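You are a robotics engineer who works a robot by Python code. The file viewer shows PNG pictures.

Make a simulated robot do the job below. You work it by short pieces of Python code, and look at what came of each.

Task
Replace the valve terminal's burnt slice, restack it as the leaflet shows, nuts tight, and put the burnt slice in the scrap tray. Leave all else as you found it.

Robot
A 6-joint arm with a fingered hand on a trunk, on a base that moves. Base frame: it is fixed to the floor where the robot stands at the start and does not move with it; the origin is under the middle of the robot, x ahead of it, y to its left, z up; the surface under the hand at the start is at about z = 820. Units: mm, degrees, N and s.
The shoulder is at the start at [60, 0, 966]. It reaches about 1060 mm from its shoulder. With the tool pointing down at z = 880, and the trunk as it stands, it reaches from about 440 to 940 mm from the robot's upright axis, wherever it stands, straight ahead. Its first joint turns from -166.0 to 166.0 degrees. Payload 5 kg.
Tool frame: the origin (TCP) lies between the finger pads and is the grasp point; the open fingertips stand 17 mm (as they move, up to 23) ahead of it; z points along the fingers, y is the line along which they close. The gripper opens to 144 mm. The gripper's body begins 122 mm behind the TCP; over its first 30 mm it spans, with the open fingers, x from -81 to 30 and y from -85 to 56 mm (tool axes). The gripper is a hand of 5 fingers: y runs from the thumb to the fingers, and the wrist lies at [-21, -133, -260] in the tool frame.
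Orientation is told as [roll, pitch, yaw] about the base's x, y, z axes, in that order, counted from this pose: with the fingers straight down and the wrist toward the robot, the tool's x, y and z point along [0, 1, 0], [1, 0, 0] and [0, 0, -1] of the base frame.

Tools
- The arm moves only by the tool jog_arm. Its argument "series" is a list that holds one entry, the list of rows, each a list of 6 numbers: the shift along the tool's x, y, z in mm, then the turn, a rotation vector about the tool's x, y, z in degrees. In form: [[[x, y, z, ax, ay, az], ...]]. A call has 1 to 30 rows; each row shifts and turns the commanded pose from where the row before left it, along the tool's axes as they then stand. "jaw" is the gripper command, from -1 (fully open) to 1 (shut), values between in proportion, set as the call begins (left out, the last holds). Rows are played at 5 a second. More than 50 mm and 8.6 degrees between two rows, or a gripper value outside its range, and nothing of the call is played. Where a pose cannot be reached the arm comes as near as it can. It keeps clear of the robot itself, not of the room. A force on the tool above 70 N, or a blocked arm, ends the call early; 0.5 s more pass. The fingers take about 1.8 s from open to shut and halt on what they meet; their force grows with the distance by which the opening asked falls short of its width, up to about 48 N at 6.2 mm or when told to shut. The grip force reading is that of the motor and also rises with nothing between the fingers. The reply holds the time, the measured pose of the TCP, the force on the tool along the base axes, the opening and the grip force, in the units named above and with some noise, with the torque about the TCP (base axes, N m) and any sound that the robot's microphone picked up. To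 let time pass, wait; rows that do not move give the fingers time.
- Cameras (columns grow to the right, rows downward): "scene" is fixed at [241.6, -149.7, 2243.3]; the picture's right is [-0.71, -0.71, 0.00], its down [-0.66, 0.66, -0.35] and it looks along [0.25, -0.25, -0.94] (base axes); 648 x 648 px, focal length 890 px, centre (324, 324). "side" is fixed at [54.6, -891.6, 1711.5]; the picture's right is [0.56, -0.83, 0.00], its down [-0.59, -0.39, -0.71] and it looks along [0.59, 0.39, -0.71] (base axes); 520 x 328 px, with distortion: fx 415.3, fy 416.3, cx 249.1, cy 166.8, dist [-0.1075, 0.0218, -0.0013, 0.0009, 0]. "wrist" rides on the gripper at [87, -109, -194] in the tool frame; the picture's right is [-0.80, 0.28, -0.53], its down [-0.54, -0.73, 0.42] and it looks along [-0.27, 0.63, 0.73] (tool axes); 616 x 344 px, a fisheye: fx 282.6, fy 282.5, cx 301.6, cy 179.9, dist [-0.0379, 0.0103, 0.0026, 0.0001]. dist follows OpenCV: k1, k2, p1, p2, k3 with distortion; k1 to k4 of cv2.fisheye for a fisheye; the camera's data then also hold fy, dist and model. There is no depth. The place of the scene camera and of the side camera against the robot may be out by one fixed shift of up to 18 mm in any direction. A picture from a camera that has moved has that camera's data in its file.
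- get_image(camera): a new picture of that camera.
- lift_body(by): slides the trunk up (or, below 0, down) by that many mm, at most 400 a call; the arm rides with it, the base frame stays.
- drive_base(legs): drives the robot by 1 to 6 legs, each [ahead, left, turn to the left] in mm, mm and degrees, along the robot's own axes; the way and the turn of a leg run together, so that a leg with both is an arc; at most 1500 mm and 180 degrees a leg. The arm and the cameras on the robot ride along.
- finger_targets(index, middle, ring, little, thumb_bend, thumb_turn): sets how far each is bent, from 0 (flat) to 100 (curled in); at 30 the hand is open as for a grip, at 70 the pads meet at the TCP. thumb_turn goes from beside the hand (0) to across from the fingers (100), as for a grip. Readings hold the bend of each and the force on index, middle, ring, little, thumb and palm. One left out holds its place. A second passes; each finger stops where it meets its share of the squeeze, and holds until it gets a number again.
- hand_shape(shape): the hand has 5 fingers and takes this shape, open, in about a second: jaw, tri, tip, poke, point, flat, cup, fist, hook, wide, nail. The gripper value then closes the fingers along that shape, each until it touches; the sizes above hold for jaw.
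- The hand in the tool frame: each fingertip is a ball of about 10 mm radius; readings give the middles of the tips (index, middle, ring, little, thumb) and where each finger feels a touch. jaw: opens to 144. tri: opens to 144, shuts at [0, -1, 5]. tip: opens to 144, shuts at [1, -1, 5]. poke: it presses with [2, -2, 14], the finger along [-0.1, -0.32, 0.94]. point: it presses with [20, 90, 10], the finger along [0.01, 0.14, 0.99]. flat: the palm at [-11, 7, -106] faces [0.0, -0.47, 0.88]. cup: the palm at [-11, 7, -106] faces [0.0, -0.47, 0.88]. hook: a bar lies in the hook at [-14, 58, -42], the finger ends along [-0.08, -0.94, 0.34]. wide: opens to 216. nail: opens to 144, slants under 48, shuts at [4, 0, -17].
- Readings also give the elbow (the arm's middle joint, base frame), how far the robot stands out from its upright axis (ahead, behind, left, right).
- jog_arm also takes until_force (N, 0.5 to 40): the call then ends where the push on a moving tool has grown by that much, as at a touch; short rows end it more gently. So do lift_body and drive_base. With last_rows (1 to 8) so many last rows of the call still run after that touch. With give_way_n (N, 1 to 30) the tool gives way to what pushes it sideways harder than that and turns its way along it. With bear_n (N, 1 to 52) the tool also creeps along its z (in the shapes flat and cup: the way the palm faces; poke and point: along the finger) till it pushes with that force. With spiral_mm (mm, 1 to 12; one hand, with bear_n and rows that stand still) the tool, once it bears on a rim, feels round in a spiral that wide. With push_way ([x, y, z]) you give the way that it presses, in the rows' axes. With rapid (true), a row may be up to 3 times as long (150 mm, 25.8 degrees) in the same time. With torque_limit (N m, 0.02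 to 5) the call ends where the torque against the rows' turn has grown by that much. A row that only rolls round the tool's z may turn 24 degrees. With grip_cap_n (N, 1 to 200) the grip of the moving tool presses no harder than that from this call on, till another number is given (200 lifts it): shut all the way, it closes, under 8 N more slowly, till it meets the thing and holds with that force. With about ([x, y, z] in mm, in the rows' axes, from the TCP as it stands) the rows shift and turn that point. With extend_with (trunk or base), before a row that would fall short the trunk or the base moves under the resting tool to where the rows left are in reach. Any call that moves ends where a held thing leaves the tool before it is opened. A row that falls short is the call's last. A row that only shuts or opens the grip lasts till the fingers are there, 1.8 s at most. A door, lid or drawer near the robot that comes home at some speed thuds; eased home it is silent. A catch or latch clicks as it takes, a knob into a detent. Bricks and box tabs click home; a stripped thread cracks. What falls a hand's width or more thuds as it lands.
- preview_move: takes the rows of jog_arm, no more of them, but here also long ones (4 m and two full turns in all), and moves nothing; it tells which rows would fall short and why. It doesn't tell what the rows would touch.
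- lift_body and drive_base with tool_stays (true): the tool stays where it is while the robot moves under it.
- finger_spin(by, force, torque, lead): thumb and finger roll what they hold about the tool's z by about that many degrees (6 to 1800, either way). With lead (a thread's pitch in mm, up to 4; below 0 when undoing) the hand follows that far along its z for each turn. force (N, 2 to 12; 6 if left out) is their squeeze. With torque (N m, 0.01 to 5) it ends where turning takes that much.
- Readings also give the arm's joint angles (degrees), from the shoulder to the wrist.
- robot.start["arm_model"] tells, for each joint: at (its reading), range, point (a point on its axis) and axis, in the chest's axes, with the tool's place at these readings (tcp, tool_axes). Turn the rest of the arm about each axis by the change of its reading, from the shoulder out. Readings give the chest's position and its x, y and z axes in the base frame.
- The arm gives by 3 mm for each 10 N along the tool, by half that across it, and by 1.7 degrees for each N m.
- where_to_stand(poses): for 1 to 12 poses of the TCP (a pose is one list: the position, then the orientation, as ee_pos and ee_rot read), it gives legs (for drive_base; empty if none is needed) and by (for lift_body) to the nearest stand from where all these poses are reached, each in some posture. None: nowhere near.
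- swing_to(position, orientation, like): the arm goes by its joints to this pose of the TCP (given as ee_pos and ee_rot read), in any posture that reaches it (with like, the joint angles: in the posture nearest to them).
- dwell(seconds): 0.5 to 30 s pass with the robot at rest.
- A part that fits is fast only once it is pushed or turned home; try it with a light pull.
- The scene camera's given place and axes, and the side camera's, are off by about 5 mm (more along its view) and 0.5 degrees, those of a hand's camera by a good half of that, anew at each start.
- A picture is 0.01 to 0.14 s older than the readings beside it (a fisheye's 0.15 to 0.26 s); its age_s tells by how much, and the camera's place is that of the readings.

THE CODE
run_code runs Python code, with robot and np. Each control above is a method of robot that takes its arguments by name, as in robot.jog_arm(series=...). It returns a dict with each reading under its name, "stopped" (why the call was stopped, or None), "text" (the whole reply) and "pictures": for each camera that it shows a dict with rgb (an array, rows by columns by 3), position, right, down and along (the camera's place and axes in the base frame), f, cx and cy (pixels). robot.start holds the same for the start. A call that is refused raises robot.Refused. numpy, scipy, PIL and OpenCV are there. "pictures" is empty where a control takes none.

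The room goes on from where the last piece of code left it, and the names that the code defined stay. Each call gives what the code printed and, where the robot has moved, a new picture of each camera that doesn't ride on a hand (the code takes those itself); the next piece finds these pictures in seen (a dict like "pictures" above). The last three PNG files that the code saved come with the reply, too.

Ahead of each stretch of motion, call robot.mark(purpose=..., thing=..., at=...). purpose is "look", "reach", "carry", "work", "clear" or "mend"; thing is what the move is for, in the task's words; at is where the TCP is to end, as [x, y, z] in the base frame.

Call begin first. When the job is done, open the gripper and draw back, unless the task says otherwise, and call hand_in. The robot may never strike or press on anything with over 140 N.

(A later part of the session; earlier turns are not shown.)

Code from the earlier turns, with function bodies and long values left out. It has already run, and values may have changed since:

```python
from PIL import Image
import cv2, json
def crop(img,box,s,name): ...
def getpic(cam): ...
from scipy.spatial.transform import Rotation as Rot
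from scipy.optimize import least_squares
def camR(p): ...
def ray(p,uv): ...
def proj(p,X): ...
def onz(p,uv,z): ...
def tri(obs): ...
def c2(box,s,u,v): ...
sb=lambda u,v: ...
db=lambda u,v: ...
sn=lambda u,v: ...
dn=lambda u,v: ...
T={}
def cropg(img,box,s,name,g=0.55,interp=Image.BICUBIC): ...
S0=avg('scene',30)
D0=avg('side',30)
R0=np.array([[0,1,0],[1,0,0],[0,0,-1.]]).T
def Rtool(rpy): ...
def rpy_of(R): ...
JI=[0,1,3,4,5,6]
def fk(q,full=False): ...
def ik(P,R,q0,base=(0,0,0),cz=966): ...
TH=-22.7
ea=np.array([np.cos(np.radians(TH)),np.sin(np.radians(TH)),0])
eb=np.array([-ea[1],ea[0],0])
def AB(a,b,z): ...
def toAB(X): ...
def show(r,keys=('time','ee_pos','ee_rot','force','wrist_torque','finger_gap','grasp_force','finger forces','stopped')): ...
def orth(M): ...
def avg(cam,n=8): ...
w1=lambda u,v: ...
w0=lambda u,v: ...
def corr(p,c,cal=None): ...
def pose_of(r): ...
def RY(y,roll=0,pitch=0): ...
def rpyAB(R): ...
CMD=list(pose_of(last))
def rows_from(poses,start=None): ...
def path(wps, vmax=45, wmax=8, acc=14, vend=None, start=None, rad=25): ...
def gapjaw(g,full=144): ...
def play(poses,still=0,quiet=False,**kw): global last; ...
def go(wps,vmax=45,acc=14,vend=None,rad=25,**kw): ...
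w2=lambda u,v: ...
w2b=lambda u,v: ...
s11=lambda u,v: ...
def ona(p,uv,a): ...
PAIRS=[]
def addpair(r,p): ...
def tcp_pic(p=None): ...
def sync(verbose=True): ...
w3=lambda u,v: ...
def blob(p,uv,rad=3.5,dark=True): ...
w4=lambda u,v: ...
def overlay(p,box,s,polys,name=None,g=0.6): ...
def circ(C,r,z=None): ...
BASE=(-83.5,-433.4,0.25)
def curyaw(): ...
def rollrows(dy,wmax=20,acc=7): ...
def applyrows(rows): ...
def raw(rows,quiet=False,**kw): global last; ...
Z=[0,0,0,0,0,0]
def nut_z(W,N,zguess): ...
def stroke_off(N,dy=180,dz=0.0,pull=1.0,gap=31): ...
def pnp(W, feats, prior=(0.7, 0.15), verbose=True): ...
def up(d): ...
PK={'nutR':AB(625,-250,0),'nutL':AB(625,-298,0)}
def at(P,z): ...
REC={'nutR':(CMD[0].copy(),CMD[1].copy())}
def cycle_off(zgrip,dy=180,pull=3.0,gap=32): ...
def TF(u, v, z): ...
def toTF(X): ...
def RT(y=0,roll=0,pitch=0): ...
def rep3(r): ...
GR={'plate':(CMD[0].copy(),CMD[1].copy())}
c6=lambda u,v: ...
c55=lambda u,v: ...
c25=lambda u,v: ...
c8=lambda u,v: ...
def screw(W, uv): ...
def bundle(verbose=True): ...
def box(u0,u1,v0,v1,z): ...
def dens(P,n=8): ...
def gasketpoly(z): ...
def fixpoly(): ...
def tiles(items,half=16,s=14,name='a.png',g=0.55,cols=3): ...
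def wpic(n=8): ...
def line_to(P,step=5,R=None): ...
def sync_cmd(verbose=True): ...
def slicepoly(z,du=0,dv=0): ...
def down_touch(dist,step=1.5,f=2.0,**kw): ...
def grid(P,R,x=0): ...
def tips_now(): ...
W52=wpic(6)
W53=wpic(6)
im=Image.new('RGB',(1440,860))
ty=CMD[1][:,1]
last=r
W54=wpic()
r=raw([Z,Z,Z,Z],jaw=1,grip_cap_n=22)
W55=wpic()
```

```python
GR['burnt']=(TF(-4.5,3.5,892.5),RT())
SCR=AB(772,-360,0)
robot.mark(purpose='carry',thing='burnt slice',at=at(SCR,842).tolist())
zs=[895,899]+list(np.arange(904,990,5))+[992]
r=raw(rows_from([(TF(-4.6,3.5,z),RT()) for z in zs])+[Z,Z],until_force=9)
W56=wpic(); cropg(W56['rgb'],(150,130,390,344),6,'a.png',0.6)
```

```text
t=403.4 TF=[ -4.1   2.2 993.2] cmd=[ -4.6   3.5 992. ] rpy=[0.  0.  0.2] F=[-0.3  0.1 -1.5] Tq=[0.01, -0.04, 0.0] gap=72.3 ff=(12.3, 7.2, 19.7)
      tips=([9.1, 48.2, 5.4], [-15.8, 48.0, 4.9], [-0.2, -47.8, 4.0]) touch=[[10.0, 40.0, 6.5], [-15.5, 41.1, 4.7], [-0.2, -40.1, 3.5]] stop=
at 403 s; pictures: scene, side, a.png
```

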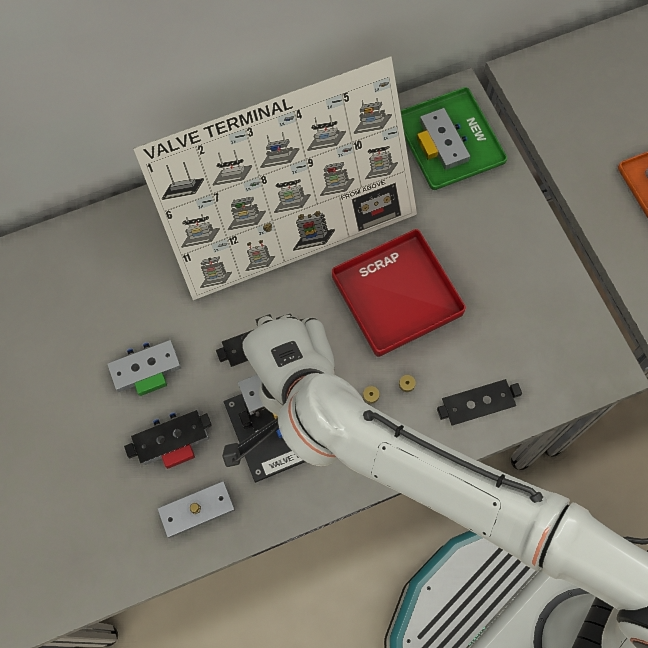

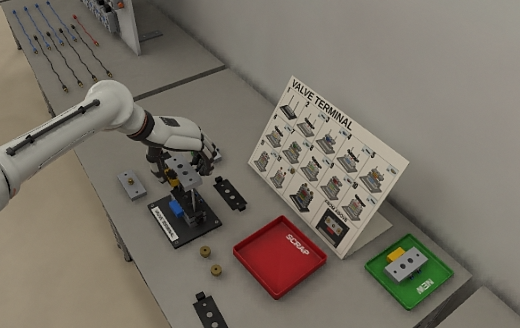

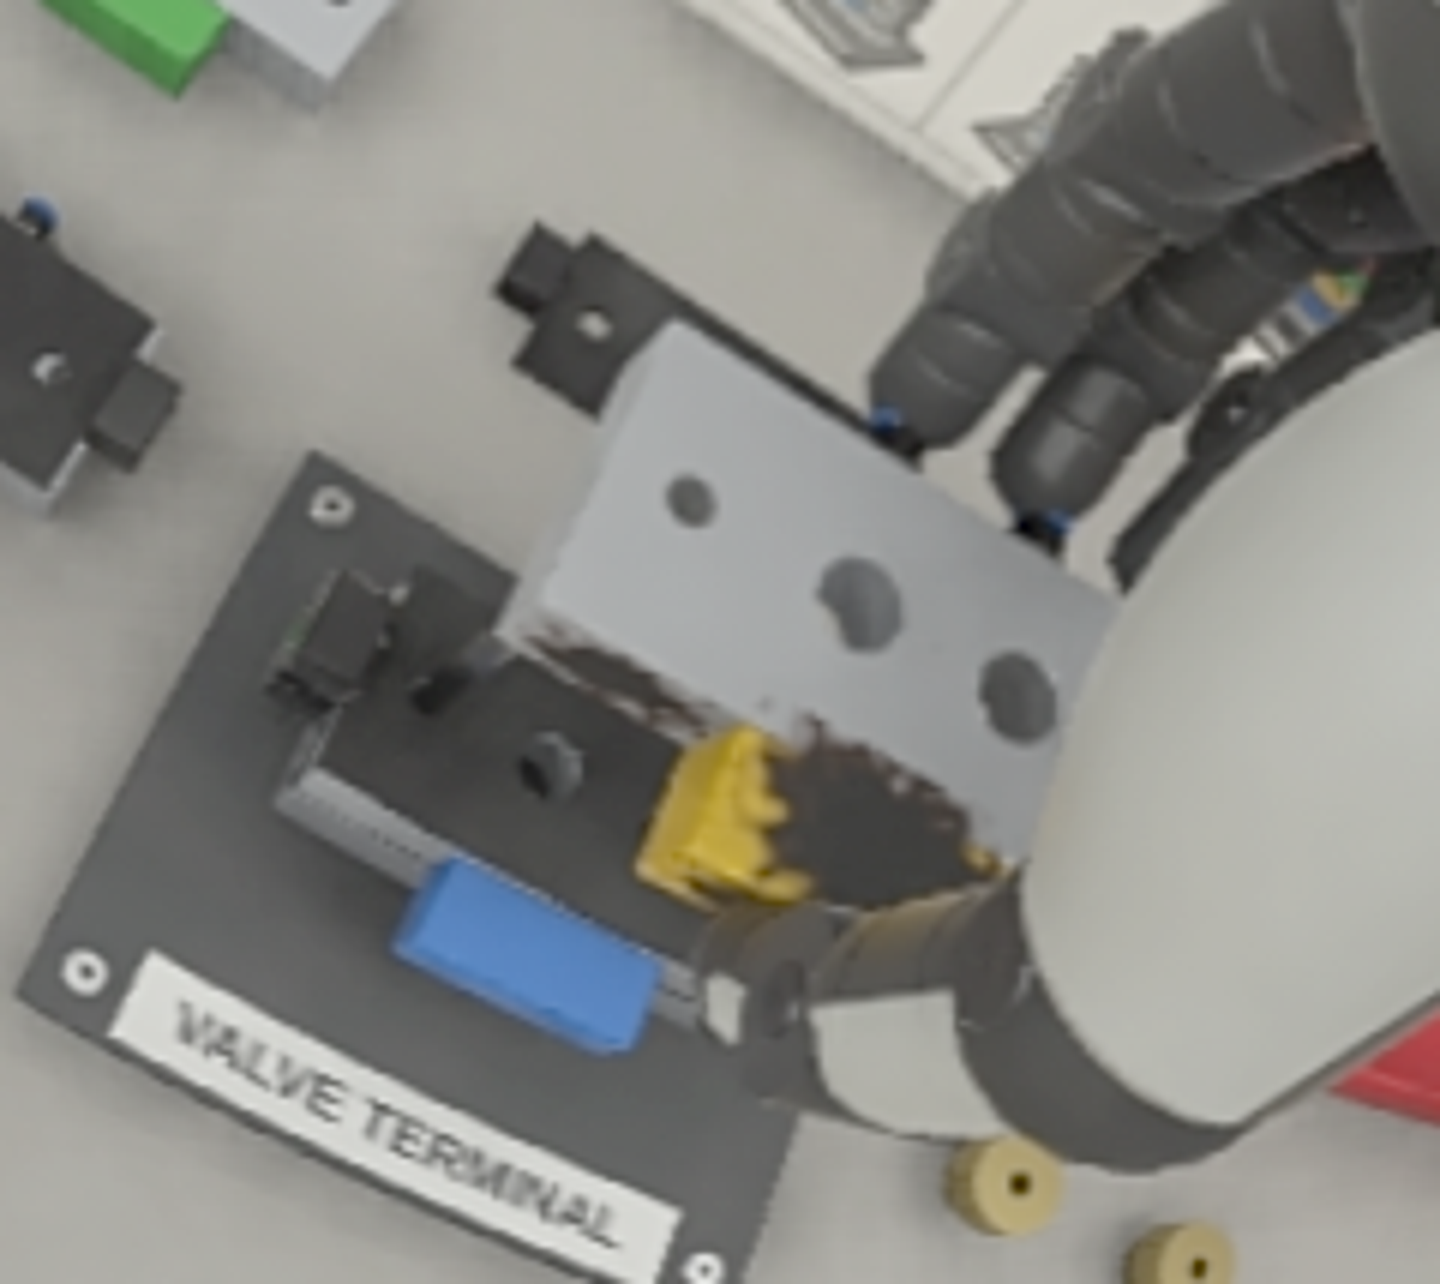

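```python
PK['burnt']=AB(625,-585,0)
qn=np.array([last['joint angles'][i] for i in JI])
wps=[up(10),(AB(650,-330,995),RT(12)),(at(PK['burnt'],940),RT(12)),(at(PK['burnt'],848),RT(12))]
q=qn
for p,R in path(wps,rad=50): 
    q2,e=ik(p,R,q,BASE,966); print(q2,round(e,1)) if np.abs(q2-q).max()>9 else None; q=q2
print(q)
robot.mark(purpose='carry',thing='burnt slice',at=at(PK['burnt'],838).tolist())
r=go(wps,rad=50)
r=down_touch(15,step=1.6,f=2.5)
REC['burnt']=(CMD[0].copy(),CMD[1].copy())
if r['stopped']:
    robot.mark(purpose='clear',thing='burnt slice',at=at(PK['burnt'],900).tolist())
    r=raw([Z],jaw=gapjaw(104))
W57=wpic(6); Image.fromarray(W57['rgb']).resize((1232,688),Image.LANCZOS).save('a.png')
```

```text
[  0.8  -6.7 111.1 -26.7  47.2  11.1] 0.0
[  7.6  -9.  113.5 -17.9  45.2  -1.8] 0.0
[ 14.8 -10.3 115.   -8.7  44.6 -16.4] 0.0
[ 21.6 -11.  116.4  -1.   44.9 -29. ] 0.0
[ 28.2 -11.1 117.7   5.1  45.3 -39.3] 0.0
[ 34.7 -10.5 118.4  10.5  46.3 -49.6] 0.0
[ 41.1  -9.  118.3  15.2  47.9 -59.4] 0.0
[ 55.4   4.1 121.7  36.1  41.4 -90.1]
t=407.7 TF=[ -31.9 -475.1  848.2] cmd=[ -33.4 -476.6  848. ] rpy=[-0.1  0.1 12.1] F=[ 0.   0.2 -1.7] Tq=[0.0, -0.01, -0.01] gap=72.2 ff=(12.3, 7.0, 19.5)
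      tips=([9.1, 48.2, 5.4], [-15.8, 48.0, 4.9], [-0.2, -47.8, 4.0]) touch=[[8.8, 41.0, 6.2], [-16.1, 41.0, 5.0], [-0.1, -38.6, 4.3]] stop= 
cmd offset [-1.14, -0.48, -0.21] sd [0.35, 0.41, 0.5]
t=409.9 TF=[ -33.5 -476.4  837.5] cmd=[ -34.6 -477.   837.3] rpy=[ 0.   0.  12.1] F=[-0.4  1.  -1.3] Tq=[0.05, -0.06, -0.03] gap=72.2 ff=(13.2, 7.0, 19.5)
      tips=([9.1, 48.2, 5.4], [-15.8, 48.0, 4.9], [-0.2, -47.8, 4.0]) touch=[[9.3, 40.6, 6.6], [-15.9, 40.7, 4.1], [-0.9, -39.2, 3.8]] stop=stopped in row 9: the force on the tool changed by as much as was aske 
t=411.3 TF=[ -33.5 -476.5  837.9] cmd=[ -34.6 -477.   837.3] rpy=[-0.1  0.1 12.1] F=[ 0.1  0.  -0.5] Tq=[0.02, 0.03, 0.0] gap=105.5 ff=(0.1, 0.1, 0.0)
      tips=([8.6, 61.4, 6.1], [-15.9, 61.5, 5.9], [0.3, -64.6, 5.2]) touch=[] stop=
at 411 s; pictures: scene, side, a.png
```

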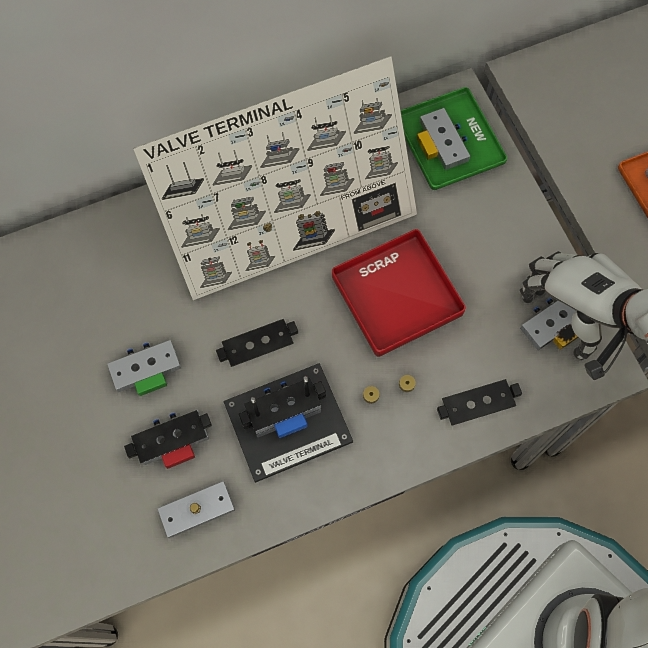

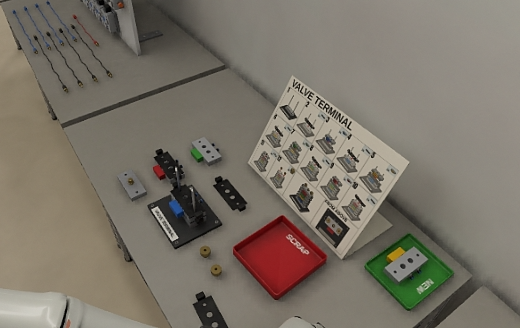

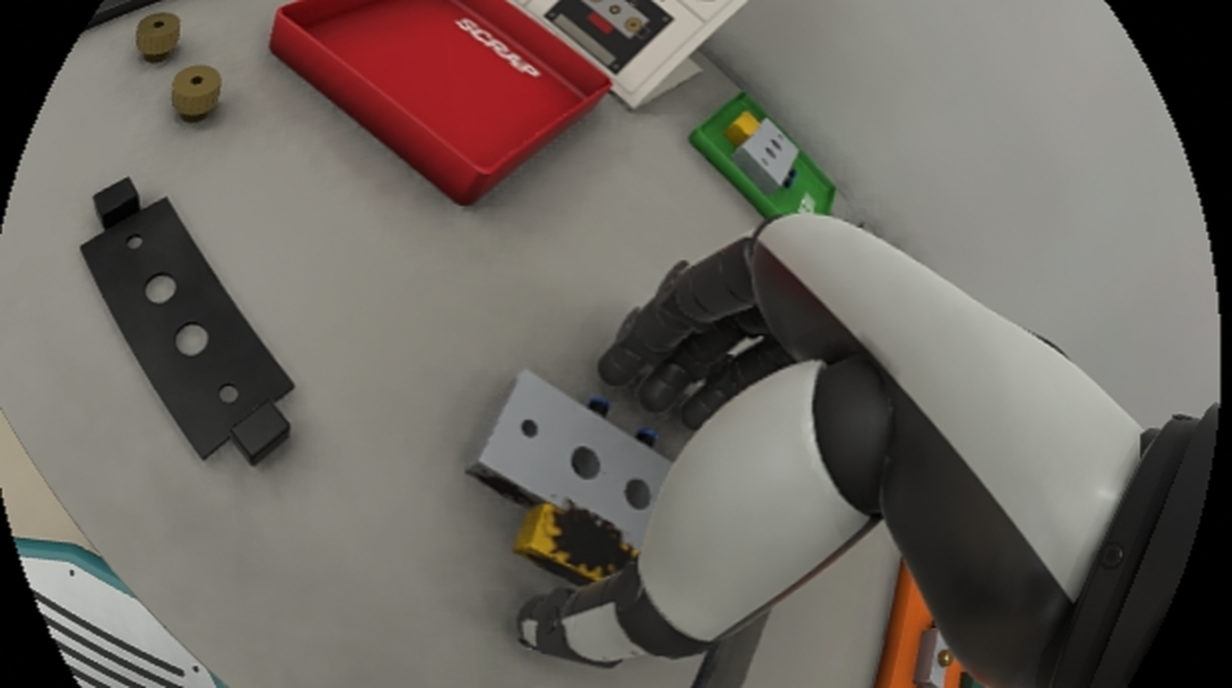

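```python
qn=np.array([last['joint angles'][i] for i in JI])
for cz in (1040,1080,1120,1160):
    print(cz,[ (lambda t:(np.round(t[0]).tolist(),round(t[1],1)))(ik(AB(a,-562,z),RY(0),[36,60,40,-5,55,-34],BASE,cz)) for a,z in [(1018,844),(1018,885),(1012,885),(990,910)]])
    print('    term',[np.round(ik(TF(0,0,z),RT(y),q0,BASE,cz)[0]).tolist() for z,y,q0 in [(892,0,[-14,5,110,-45,50,37]),(910,90,[5,25,90,15,80,-112])]],'regrip',np.round(ik(AB(780,-560,838),RY(-30),[35,15,110,-30,25,30],BASE,cz)[0]).tolist())
Sc=corr(S0,'scene'); Dc=corr(D0,'side')
for a,b in [((570,100),(888,428)),((893,668),(482,757)),((312,897),(88,368))]: print('rim',toAB(tri([(Sc,sn(*a)),(Dc,dn(*b))])[0]))
print(toAB(T['nc1']),toAB(T['nc3']))
```

```text
1040 [([36.0, 71.0, 26.0, -4.0, 55.0, -33.0], np.float64(0.0)), ([36.0, 73.0, 18.0, -7.0, 63.0, -34.0], np.float64(0.0)), ([36.0, 68.0, 27.0, -5.0, 58.0, -33.0], np.float64(0.0)), ([37.0, 58.0, 41.0, -3.0, 53.0, -33.0], np.float64(0.0))]
    term [[-14.0, 14.0, 115.0, -56.0, 33.0, 65.0], [5.0, 25.0, 96.0, 26.0, 66.0, -115.0]] regrip [34.0, 25.0, 106.0, -47.0, 19.0, 51.0]
1080 [([36.0, 73.0, 28.0, -2.0, 50.0, -32.0], np.float64(0.0)), ([36.0, 71.0, 26.0, -4.0, 55.0, -33.0], np.float64(0.0)), ([36.0, 68.0, 32.0, -2.0, 52.0, -33.0], np.float64(0.0)), ([37.0, 59.0, 44.0, 0.0, 48.0, -33.0], np.float64(0.0))]
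    term [[-14.0, 17.0, 116.0, -63.0, 30.0, 75.0], [5.0, 28.0, 97.0, 30.0, 62.0, -118.0]] regrip [34.0, 29.0, 107.0, -59.0, 16.0, 65.0]
1120 [([36.0, 76.0, 28.0, 0.0, 47.0, -32.0], np.float64(0.0)), ([36.0, 73.0, 28.0, -2.0, 50.0, -32.0], np.float64(0.0)), ([36.0, 70.0, 34.0, -0.0, 47.0, -33.0], np.float64(0.0)), ([37.0, 61.0, 46.0, 2.0, 43.0, -33.0], np.float64(0.0))]
    term [[-14.0, 22.0, 117.0, -72.0, 27.0, 87.0], [5.0, 31.0, 98.0, 33.0, 58.0, -121.0]] regrip [34.0, 34.0, 107.0, -76.0, 13.0, 84.0]
1160 [([36.0, 80.0, 26.0, 1.0, 44.0, -32.0], np.float64(0.0)), ([36.0, 76.0, 29.0, 0.0, 47.0, -32.0], np.float64(0.0)), ([36.0, 73.0, 34.0, 2.0, 44.0, -33.0], np.float64(0.0)), ([37.0, 64.0, 47.0, 5.0, 39.0, -34.0], np.float64(0.0))]
    term [[-14.0, 27.0, 117.0, -83.0, 25.0, 100.0], [5.0, 35.0, 99.0, 37.0, 55.0, -125.0]] regrip [34.0, 39.0, 106.0, -96.0, 13.0, 105.0]
rim [1102.7 -645.6  833.8]
rim [ 935.6 -646.6  836. ]
rim [ 934.5 -503.2  832.7]
[1071.7 -537.4  843.8] [ 963.1 -585.9  843.8]
at 411 s; pictures: none, as the robot has not moved
```

```python
robot.mark(purpose='reach',thing='new slice',at=AB(1017.5,-560,844.5).tolist())
r=robot.lift_body(by=90); last=r; CMD[0]=CMD[0]+[0,0,90]; rep3(r); print(r['chest position'],r['joint angles']); sync_cmd()
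poses=path([(AB(900,-562,925),RY(2)),(AB(1014,-560,880),RY(0.4))],rad=50,vmax=40)
pv=robot.preview_move(series=[rows_from(poses)]); print(pv['text'])
if 'every row is in reach' in pv['text']:
    r=play(poses,still=1,jaw=gapjaw(122)); print(r['joint angles'],r['chest position'])
    W58=wpic(8)
    pol=[([T[k]],(255,0,0)) for k in ['newh1','newh2','nc1','nc2','nc3','nc4','y1','y2']]
    overlay(corr(W58,'wrist'),(130,100,400,344),5.5,pol,'a.png',0.7)
```

```text
t=413.0 TF=[ -34.9 -476.6  927.5] cmd=[ -34.6 -477.   927.3] rpy=[ 0.   0.1 12.4] F=[-0.3 -0.5  0.7] Tq=[0.01, 0.01, 0.0] gap=105.6 ff=(0.0, 0.1, 0.0)
      tips=([8.6, 61.4, 6.1], [-15.9, 61.5, 5.9], [0.3, -64.6, 5.2]) touch=[] stop= 
[-83.8, -435.7, 1057.3] [54.8, 4.6, 0.0, 122.7, 37.8, 40.2, -91.4]
cmd offset [0.82, 0.67, -0.25] sd [0.34, 0.5, 0.31]
every row is in reach
fingertips at the last pose, as now bent (base frame): [[780.0, -924.0, 874.0], [770.0, -947.0, 874.0], [762.0, -969.0, 879.0], [752.0, -987.0, 898.0], [660.0, -884.0, 875.0]]
t=417.0 TF=[ 355.8 -455.5  880.4] cmd=[ 355.7 -454.6  880. ] rpy=[0.1 0.  0.6] F=[ 0.  -0.3  0.5] Tq=[0.0, 0.0, 0.02] gap=123.1 ff=(0.0, 0.0, 0.1)
      tips=([8.4, 69.8, 6.3], [-16.0, 72.1, 5.7], [0.0, -71.9, 5.0]) touch=[] stop= 
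[35.8, 66.8, 0.0, 30.9, -2.8, 54.3, -33.5] [-81.6, -436.3, 1055.6]
at 417 s; pictures: scene, side, a.png
```

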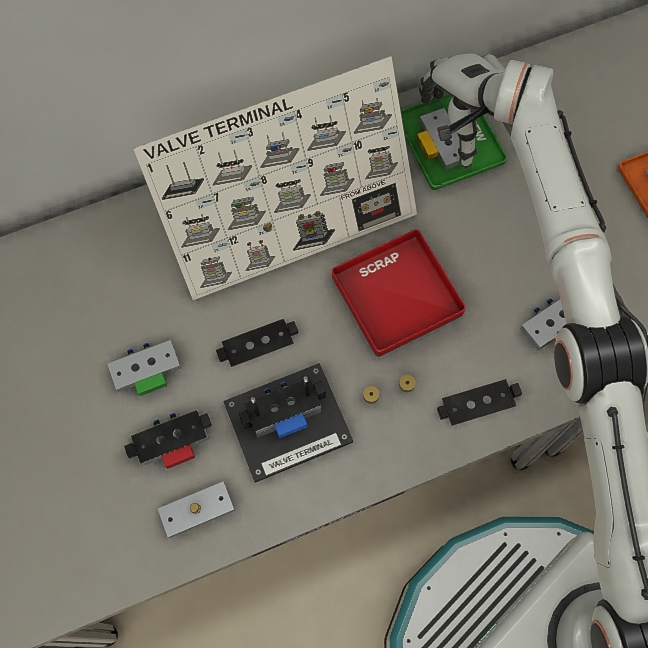

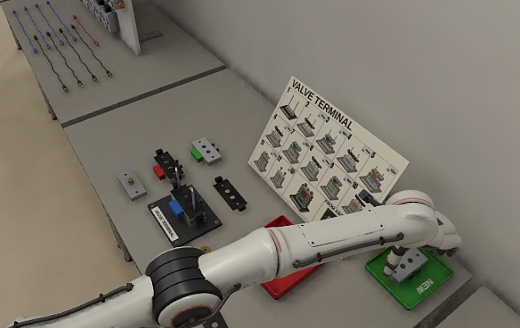

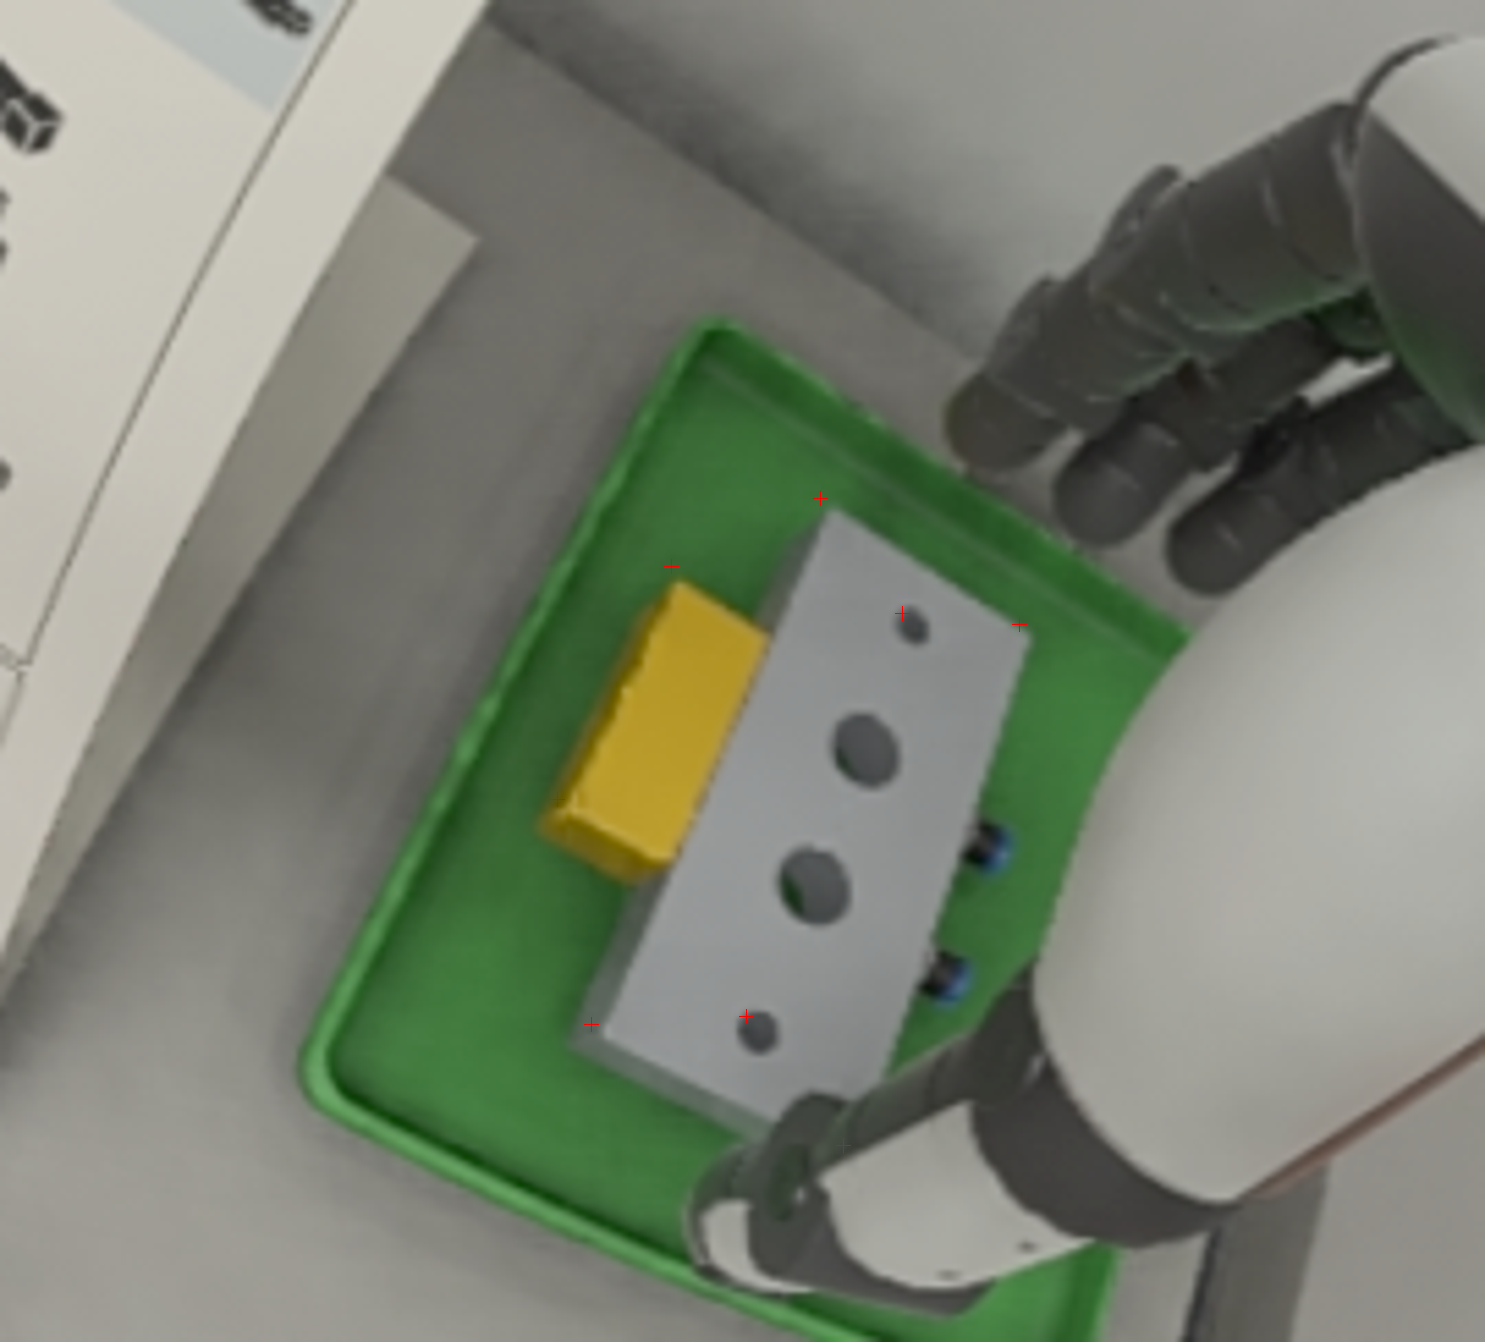

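```python
cM=np.mean([a for a,b in PAIRS],0); MM=orth(np.mean([b for a,b in PAIRS],0)); print(len(PAIRS),np.round(cM,2).tolist(),np.round(np.std([a for a,b in PAIRS],0),2).tolist())
def cam_at(W,P,R):
    q=dict(W); q['position']=P+R@cM; q['right'],q['down'],q['along']=(R@MM).T; return corr(q,'wrist')
def camtool(W): return cam_at(W,np.zeros(3),np.eye(3))
cq=lambda u,v:c2((130,100),5.5,u,v)
for nm,Wc in [('pic',corr(W58,'wrist')),('cmd',cam_at(W58,*W58['cmd'])),('read',cam_at(W58,*W58['read']))]:
    h=[blob(W58,cq(912,625),4.5),blob(W58,cq(758,1032),4.5)]
    for z in (843.5,):
        X=[toAB(onz(Wc,u,z)) for u in h]; d=X[0]-X[1]; print(nm,z,X,(X[0]+X[1])/2,np.linalg.norm(d).round(2),np.degrees(np.arctan2(d[1],d[0])).round(2))
```

```text
43 [88.41, -109.27, -193.54] [0.95, 1.24, 0.86]
pic 843.5 [array([1058.8, -564.3,  843.5]), array([ 974.4, -565. ,  843.5])] [1016.6 -564.7  843.5] 84.37 0.47
cmd 843.5 [array([1060.7, -561.3,  843.5]), array([ 976.5, -562. ,  843.5])] [1018.6 -561.6  843.5] 84.15 0.45
read 843.5 [array([1061.1, -562.1,  843.5]), array([ 976.8, -563.1,  843.5])] [1018.9 -562.6  843.5] 84.29 0.65
at 417 s; pictures: none, as the robot has not moved
```

```python
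Wc=cam_at(W58,*W58['cmd'])
print('rim top',toAB(onz(Wc,cq(900,432),834)),'floor',toAB(onz(Wc,cq(880,462),823.5)))
r=go([(AB(1018.3,-560,862),RY(0.45))],vmax=10,acc=8,vend=6,quiet=True)
r=raw(rows_from(line_to(AB(1018.3,-560,845),4)),until_force=4)
if not r['stopped']:
    r=raw([Z,Z,Z],jaw=1,grip_cap_n=22); print(r['finger forces'],r['fingertips'])
W59=wpic(); cropg(W59['rgb'],(150,130,390,344),6,'a.png',0.7)
```

```text
rim top [1106.2 -546.8  834. ] floor [1105.1 -548.7  823.5]
t=419.3 TF=[ 359.  -456.1  844.7] cmd=[ 360.  -454.6  845. ] rpy=[0.1 0.  0.6] F=[ 0.5 -0.2 -1. ] Tq=[-0.01, 0.01, 0.02] gap=123.0 ff=(0.0, 0.0, 0.6)
      tips=([8.4, 69.8, 6.3], [-16.0, 72.1, 5.7], [0.3, -71.0, 5.0]) touch=[[5.2, -83.2, 10.5]] stop= 
t=421.0 TF=[ 360.4 -456.3  844.8] cmd=[ 360.  -454.6  845. ] rpy=[0.1 0.1 0.6] F=[ 0.2 -0.1 -0.1] Tq=[-0.02, 0.08, 0.02] gap=107.2 ff=(11.7, 7.0, 18.5)
      tips=([7.4, 62.5, 6.8], [-16.5, 62.4, 5.2], [-0.5, -63.8, 5.6]) touch=[[7.9, 55.0, 5.4], [-15.8, 53.6, 4.5], [-0.1, -54.9, 5.2]] stop= 
[11.7, 7.0, 0.0, 0.1, 18.5, 0.0] [[7.4, 62.5, 6.8], [-16.5, 62.4, 5.2], [-38.8, 57.1, -0.4], [-59.9, 59.4, -17.2], [-0.5, -63.8, 5.6]]
at 421 s; pictures: scene, side, a.png
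```

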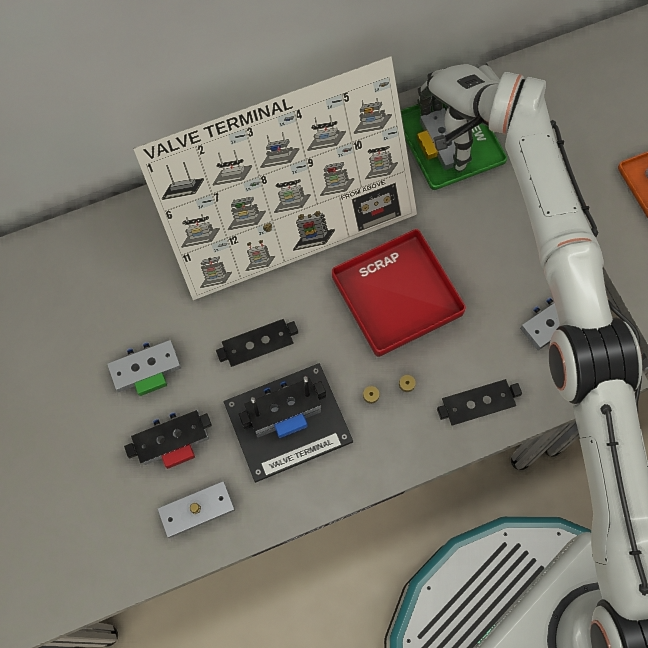

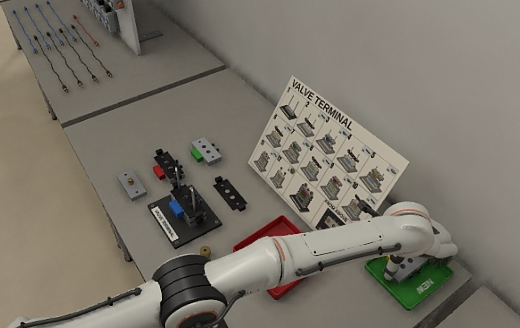

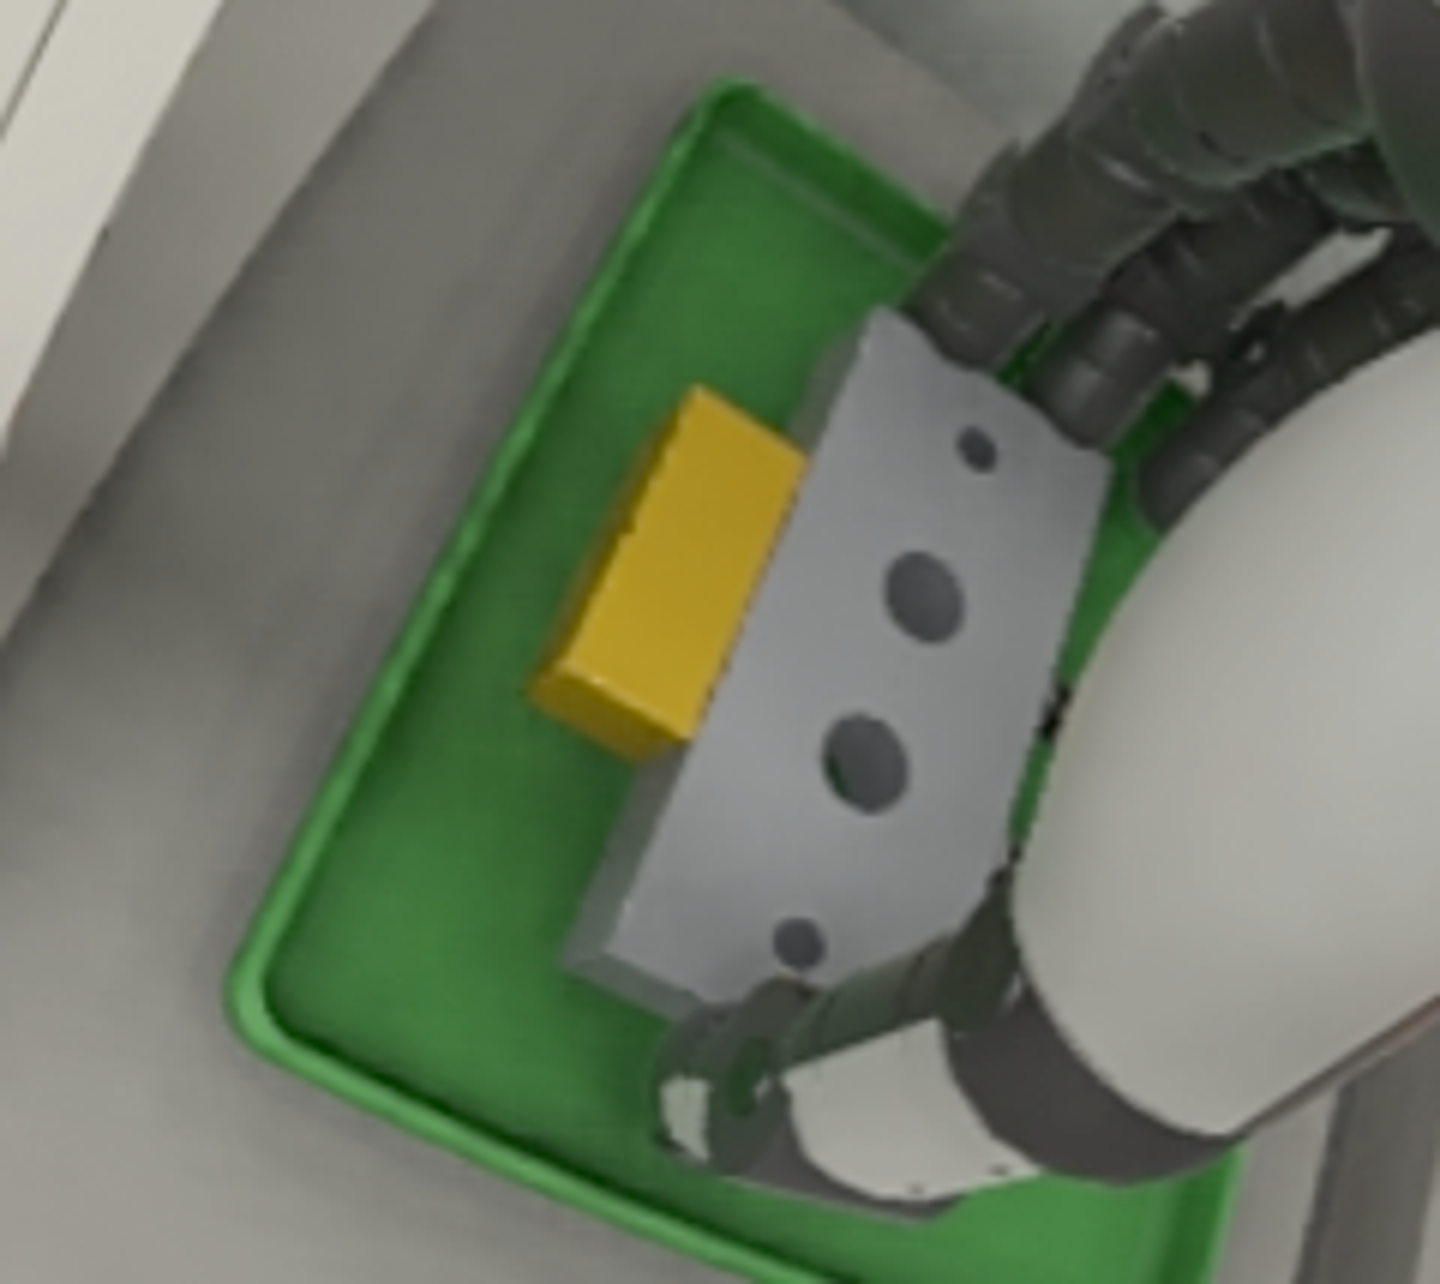

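```python
PK['new']=AB(790,-568,0)
robot.mark(purpose='carry',thing='new slice',at=at(PK['new'],843).tolist())
poses=path([(AB(1016,-560,878),RY(0.45)),(AB(960,-565,905),RY(12)),(at(PK['new'],942),RY(64))],rad=25,vmax=38,acc=9)
pv=robot.preview_move(series=[rows_from(poses)]); print(pv['text'][:200])
if 'every row is in reach' in pv['text']:
    r=play(poses)
    if not r['stopped']:
        r=robot.lift_body(by=-90); last=r; CMD[0]=CMD[0]-[0,0,90]; rep3(r); print(r['chest position'],r['joint angles'])
        r=down_touch(15,step=1.6,f=2.5)
        W60=wpic(6); cropg(W60['rgb'],(150,130,390,344),5,'a.png',0.7)
```

```text
every row is in reach
fingertips at the last pose, as now bent (base frame): [[551.0, -782.0, 936.0], [566.0, -800.0, 937.0], [578.0, -821.0, 942.0], [594.0, -834.0, 959.0], [461.0, -871.0, 937.0]]
t=424.2 TF=[ 132.1 -462.1  940.8] cmd=[ 131.7 -460.8  942. ] rpy=[ 0.   0.  63.8] F=[ 0.3  0.8 -2. ] Tq=[0.06, 0.01, 0.03] gap=107.2 ff=(11.2, 7.0, 18.4)
      tips=([7.4, 62.5, 6.8], [-16.5, 62.4, 5.2], [-0.5, -63.8, 5.6]) touch=[[8.7, 55.1, 6.9], [-15.2, 53.4, 5.3], [0.0, -56.7, 4.2]] stop= 
t=425.8 TF=[ 131.1 -462.1  853.3] cmd=[ 131.7 -460.8  852. ] rpy=[ 0.1  0.  63.8] F=[-1.1 -0.  -2.5] Tq=[0.0, 0.02, 0.01] gap=107.3 ff=(11.4, 7.2, 18.6)
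      tips=([7.4, 62.5, 6.8], [-16.5, 62.4, 5.2], [-1.0, -63.8, 5.4]) touch=[[7.9, 54.4, 5.8], [-15.9, 54.1, 3.9], [-1.3, -56.2, 4.6]] stop= 
[-81.0, -435.0, 965.4] [47.9, 42.0, 0.0, 65.9, 12.0, 89.8, -126.9]
cmd offset [-0.26, -0.75, -0.58] sd [0.54, 0.36, 0.61]
t=428.0 TF=[ 132.4 -460.8  841.5] cmd=[ 131.4 -461.6  840.9] rpy=[ 0.1  0.1 63.8] F=[-0.4  0.5 -1. ] Tq=[0.02, -0.04, 0.01] gap=107.2 ff=(11.3, 7.0, 18.4)
      tips=([7.4, 62.5, 6.8], [-16.5, 62.4, 5.2], [0.0, -64.2, 4.2]) touch=[[8.2, 54.0, 5.8], [-16.4, 54.9, 4.2], [-1.5, -56.2, 4.4]] stop=stopped in row 8: the force on the tool changed by as much as was aske
at 428 s; pictures: scene, side, a.png
```

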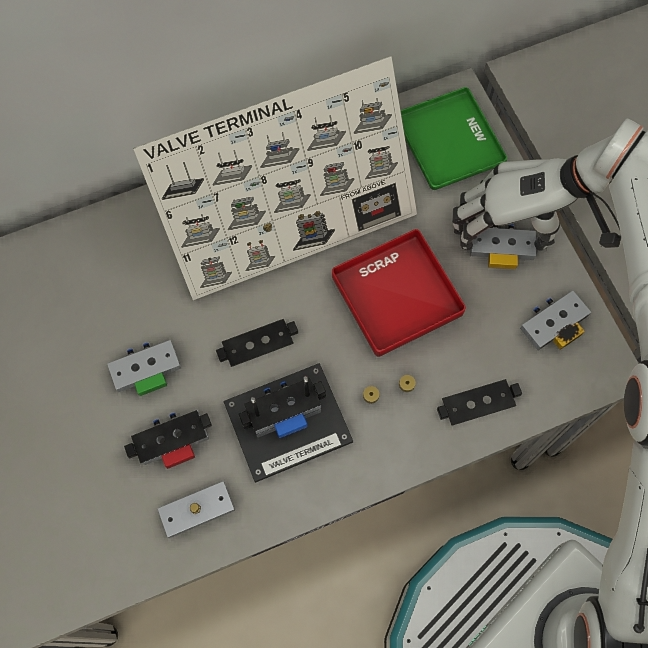

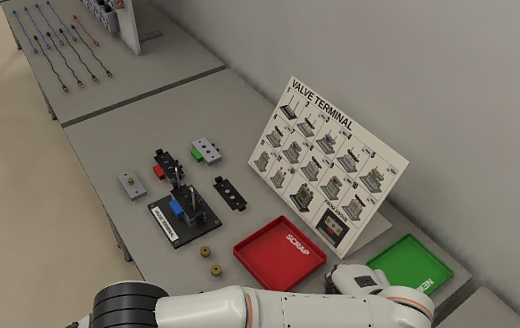

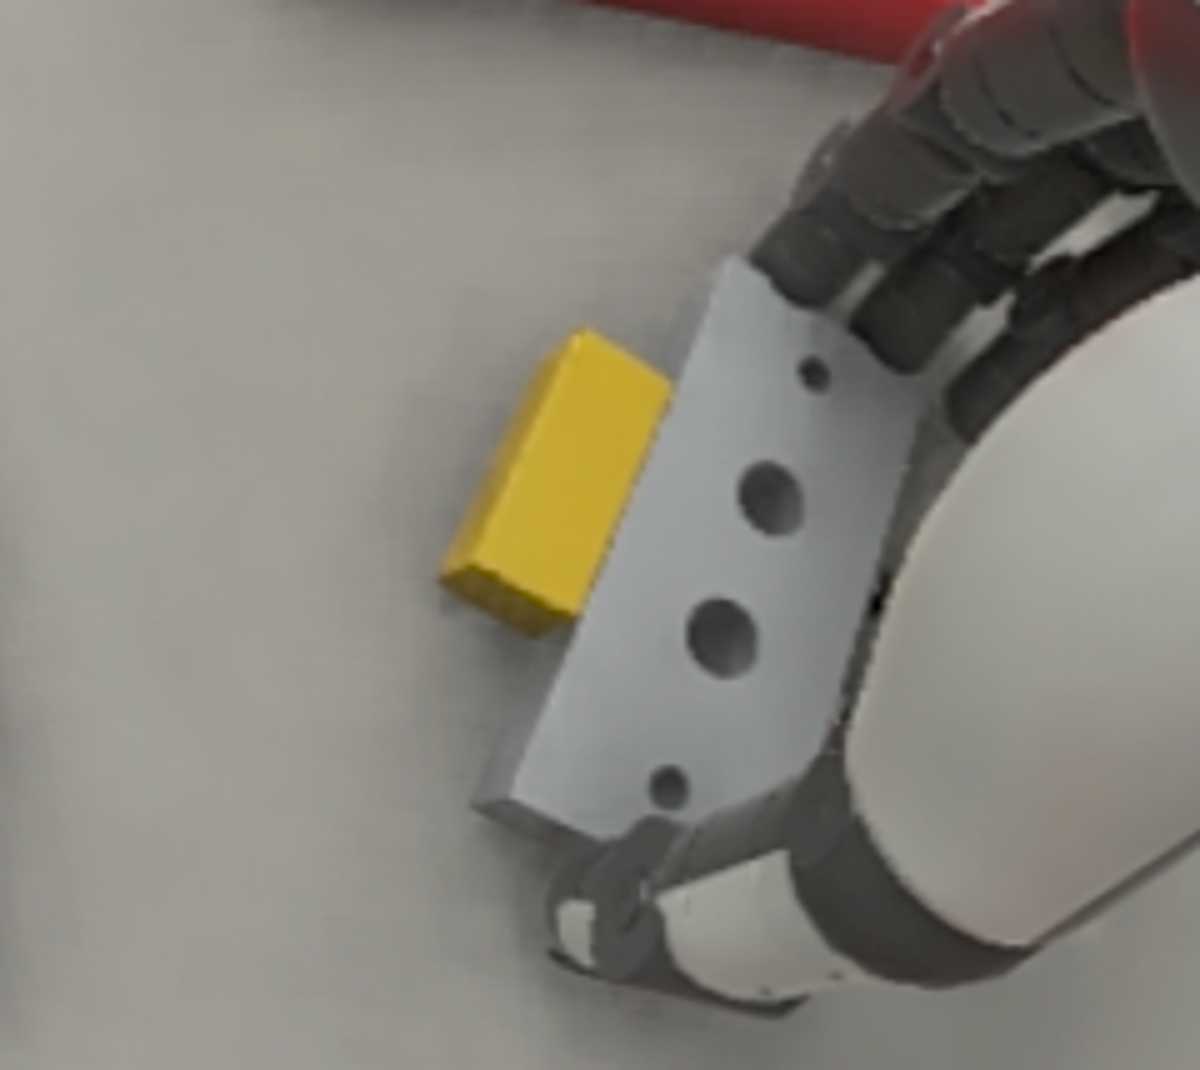

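```python
from scipy.ndimage import map_coordinates, gaussian_filter
def lcirc(u,v,r,z=0,n=28):
    t=np.linspace(0,2*np.pi,n,endpoint=False); return np.c_[u+r*np.cos(t),v+r*np.sin(t),np.full(n,z)],np.c_[-np.sin(t),np.cos(t),np.zeros(n)]
def lline(p,q,n=14):
    p,q=np.array(p,float),np.array(q,float); s=np.linspace(0.08,0.92,n)[:,None]; return p+(q-p)*s,np.tile((q-p)/np.linalg.norm(q-p),(n,1))
def cat(cs): return np.concatenate([c[0] for c in cs]),np.concatenate([c[1] for c in cs]),np.concatenate([np.full(len(c[0]),i) for i,c in enumerate(cs)])
def part_model(kind,edges=True):
    z=-0.75 if kind=='gasket' else 0
    cs=[lcirc(0,42,3.7,z,20),lcirc(0,-42,3.7,z,20)]
    if kind!='plate': cs+=[lcirc(0,14,7,z),lcirc(0,-14,7,z)]
    if edges:
        cs+=[lline((24,-55,0),(24,55,0),24),lline((-24,-55,0),(-24,55,0),24),lline((-24,55,0),(24,55,0)),lline((-24,-55,0),(24,-55,0))]
    return cat(cs)
HANDPOLY=np.array([(616,0),(616,344),(235,344),(236,322),(262,300),(300,285),(316,268),(318,245),(335,212),(365,190),(360,175),(330,160),(330,0)])
def edge_fit(W,cam,model,P0,R0_,free=(1,1,0,0,0,1),prior=(3,3,1,1,1,3),mask=None,rng=(3.0,2.0,1.5),thr=3.0,show=None,box_=(170,140,380,344),scale=False):
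    g=gaussian_filter(W['rgb'].astype(float).mean(2),0.5); X,Tn,gid=model; free=np.array(free,bool); prior=np.array(prior,float)
    def pose(x):
        d=np.zeros(6); d[free]=x[:free.sum()]; return P0+R0_@d[:3],R0_@Rot.from_rotvec(np.radians(d[3:])).as_matrix()
    ng=gid.max()+1; x=np.zeros(free.sum()+ng)
    def pts(x): P,R=pose(x); return proj(cam,P+X@R.T)
    for rg in rng:
        P,R=pose(x); uv=pts(x); t=proj(cam,P+(X+0.1*Tn)@R.T)-uv; t/=np.linalg.norm(t,axis=1)[:,None]; n=np.c_[t[:,1],-t[:,0]]
        s=np.arange(-rg-.5,rg+.51,0.25); prof=0
        for o in (-0.6,0,0.6):
            Q=uv[:,None]+n[:,None]*s[None,:,None]+t[:,None]*o; prof=prof+map_coordinates(g,[Q[...,1],Q[...,0]],order=3,mode='nearest')/3
        gr=np.abs(np.gradient(prof,0.25,axis=1)); i=gr[:,2:-2].argmax(1)+2; k=np.arange(len(i)); a,b,c=gr[k,i-1],gr[k,i],gr[k,i+1]
        off=s[i]+0.25*np.clip(0.5*(a-c)/np.minimum(a-2*b+c,-1e-9),-1,1); E=uv+n*off[:,None]
        ok=(b>thr)&(b>=a)&(b>=c)&(uv[:,1]<340)&(uv[:,1]>3)
        if mask is not None: ok&=np.array([not mask(p) for p in uv])
        w=np.minimum(b/10,1)*ok
        circle=np.array([np.ptp(Tn[gid==j],axis=0).max()>0.5 for j in range(ng)])
        def f(x):
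            bias=x[free.sum():]; e=((pts(x)-E)*n).sum(1)+bias[gid]
            return np.r_[w*e/0.25,x[:free.sum()]/prior[free],bias/np.where(circle,0.6,0.25)]
        sol=least_squares(f,x,loss='cauchy',f_scale=1.5); x=sol.x
    P,R=pose(x); e=(((pts(x)-E)*n).sum(1)+x[free.sum():][gid])[ok]
    info=dict(n=int(ok.sum()),mad=round(float(np.median(np.abs(e))),2),bias=np.round(x[free.sum():],2).tolist(),d=np.round(x[:free.sum()],2).tolist())
    if show:
        sc=6; im=np.array(cropg(W['rgb'],box_,sc,None,0.6))
        for p,q,o in zip(pts(x),E,ok):
            cv2.circle(im,tuple(np.round((p+.5-box_[:2])*sc).astype(int).tolist()),2,(255,0,0) if o else (0,0,255),-1)
        Image.fromarray(im).save(show)
    return P,R,info
def handmask(p): return cv2.pointPolygonTest(HANDPOLY.astype(np.float32),(float(p[0]),float(p[1])),False)>=0
def Rz(y): return Rot.from_euler('z',TH+y,degrees=True).as_matrix()   # part frame (u,v,up) at yaw y in bench axes
def yawAB(R): return float(np.degrees(np.arctan2(R[:,0]@eb,R[:,0]@ea)))
r=raw([Z],jaw=gapjaw(126))
W61=wpic(8)
cam=cam_at(W61,*W61['cmd'])
Pn,Rn,info=edge_fit(W61,cam,part_model('slice'),at(CMD[0]-2*CMD[1][:,0],840.7),Rz(64-90),mask=handmask,show='a.png')
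print(toAB(Pn),yawAB(Rn),info)
# reference: burnt slice in the hand, in tool axes
Rpart_tool=R0.T@np.eye(3)
Pb,Rb,info=edge_fit(W56,camtool(W56),part_model('slice'),np.array([-3.7,4.3,-2.3]),Rpart_tool,mask=handmask,show='b.png'); print(Pb,info)
Pb,Rb,info=edge_fit(W56,camtool(W56),part_model('slice'),np.array([-3.7,4.3,-2.3]),Rpart_tool,free=(1,1,1,1,1,1),prior=(3,3,3,2,2,3),mask=handmask); print(Pb,info)
```

```text
t=429.2 TF=[ 132.2 -460.6  841.2] cmd=[ 131.4 -461.6  840.9] rpy=[ 0.1  0.  63.8] F=[-0.1  0.2 -0.1] Tq=[0.0, -0.03, 0.01] gap=127.8 ff=(0.0, 0.1, 0.0)
      tips=([8.0, 73.6, 5.5], [-15.9, 72.7, 6.0], [0.3, -73.6, 5.2]) touch=[] stop= 
[ 788.7 -569.9  840.7] -25.992629971063508 {'n': 136, 'mad': 0.12, 'bias': [0.18, -0.04, 0.27, 0.13, 0.22, -0.35, -0.33, 0.62], 'd': [-2.39, -1.49, 0.01]}
[-3.6  5.  -2.3] {'n': 99, 'mad': 0.1, 'bias': [0.09, -0.0, 0.15, 0.15, -0.11, 0.08, -0.08, 0.0], 'd': [0.73, 0.12, 0.47]}
[-3.4  4.9 -2.5] {'n': 100, 'mad': 0.11, 'bias': [0.11, 0.0, 0.16, 0.24, 0.05, -0.06, -0.08, 0.0], 'd': [0.58, 0.28, 0.21, 0.58, -0.47, 0.78]}
at 429 s; pictures: scene, side, a.png, b.png
```

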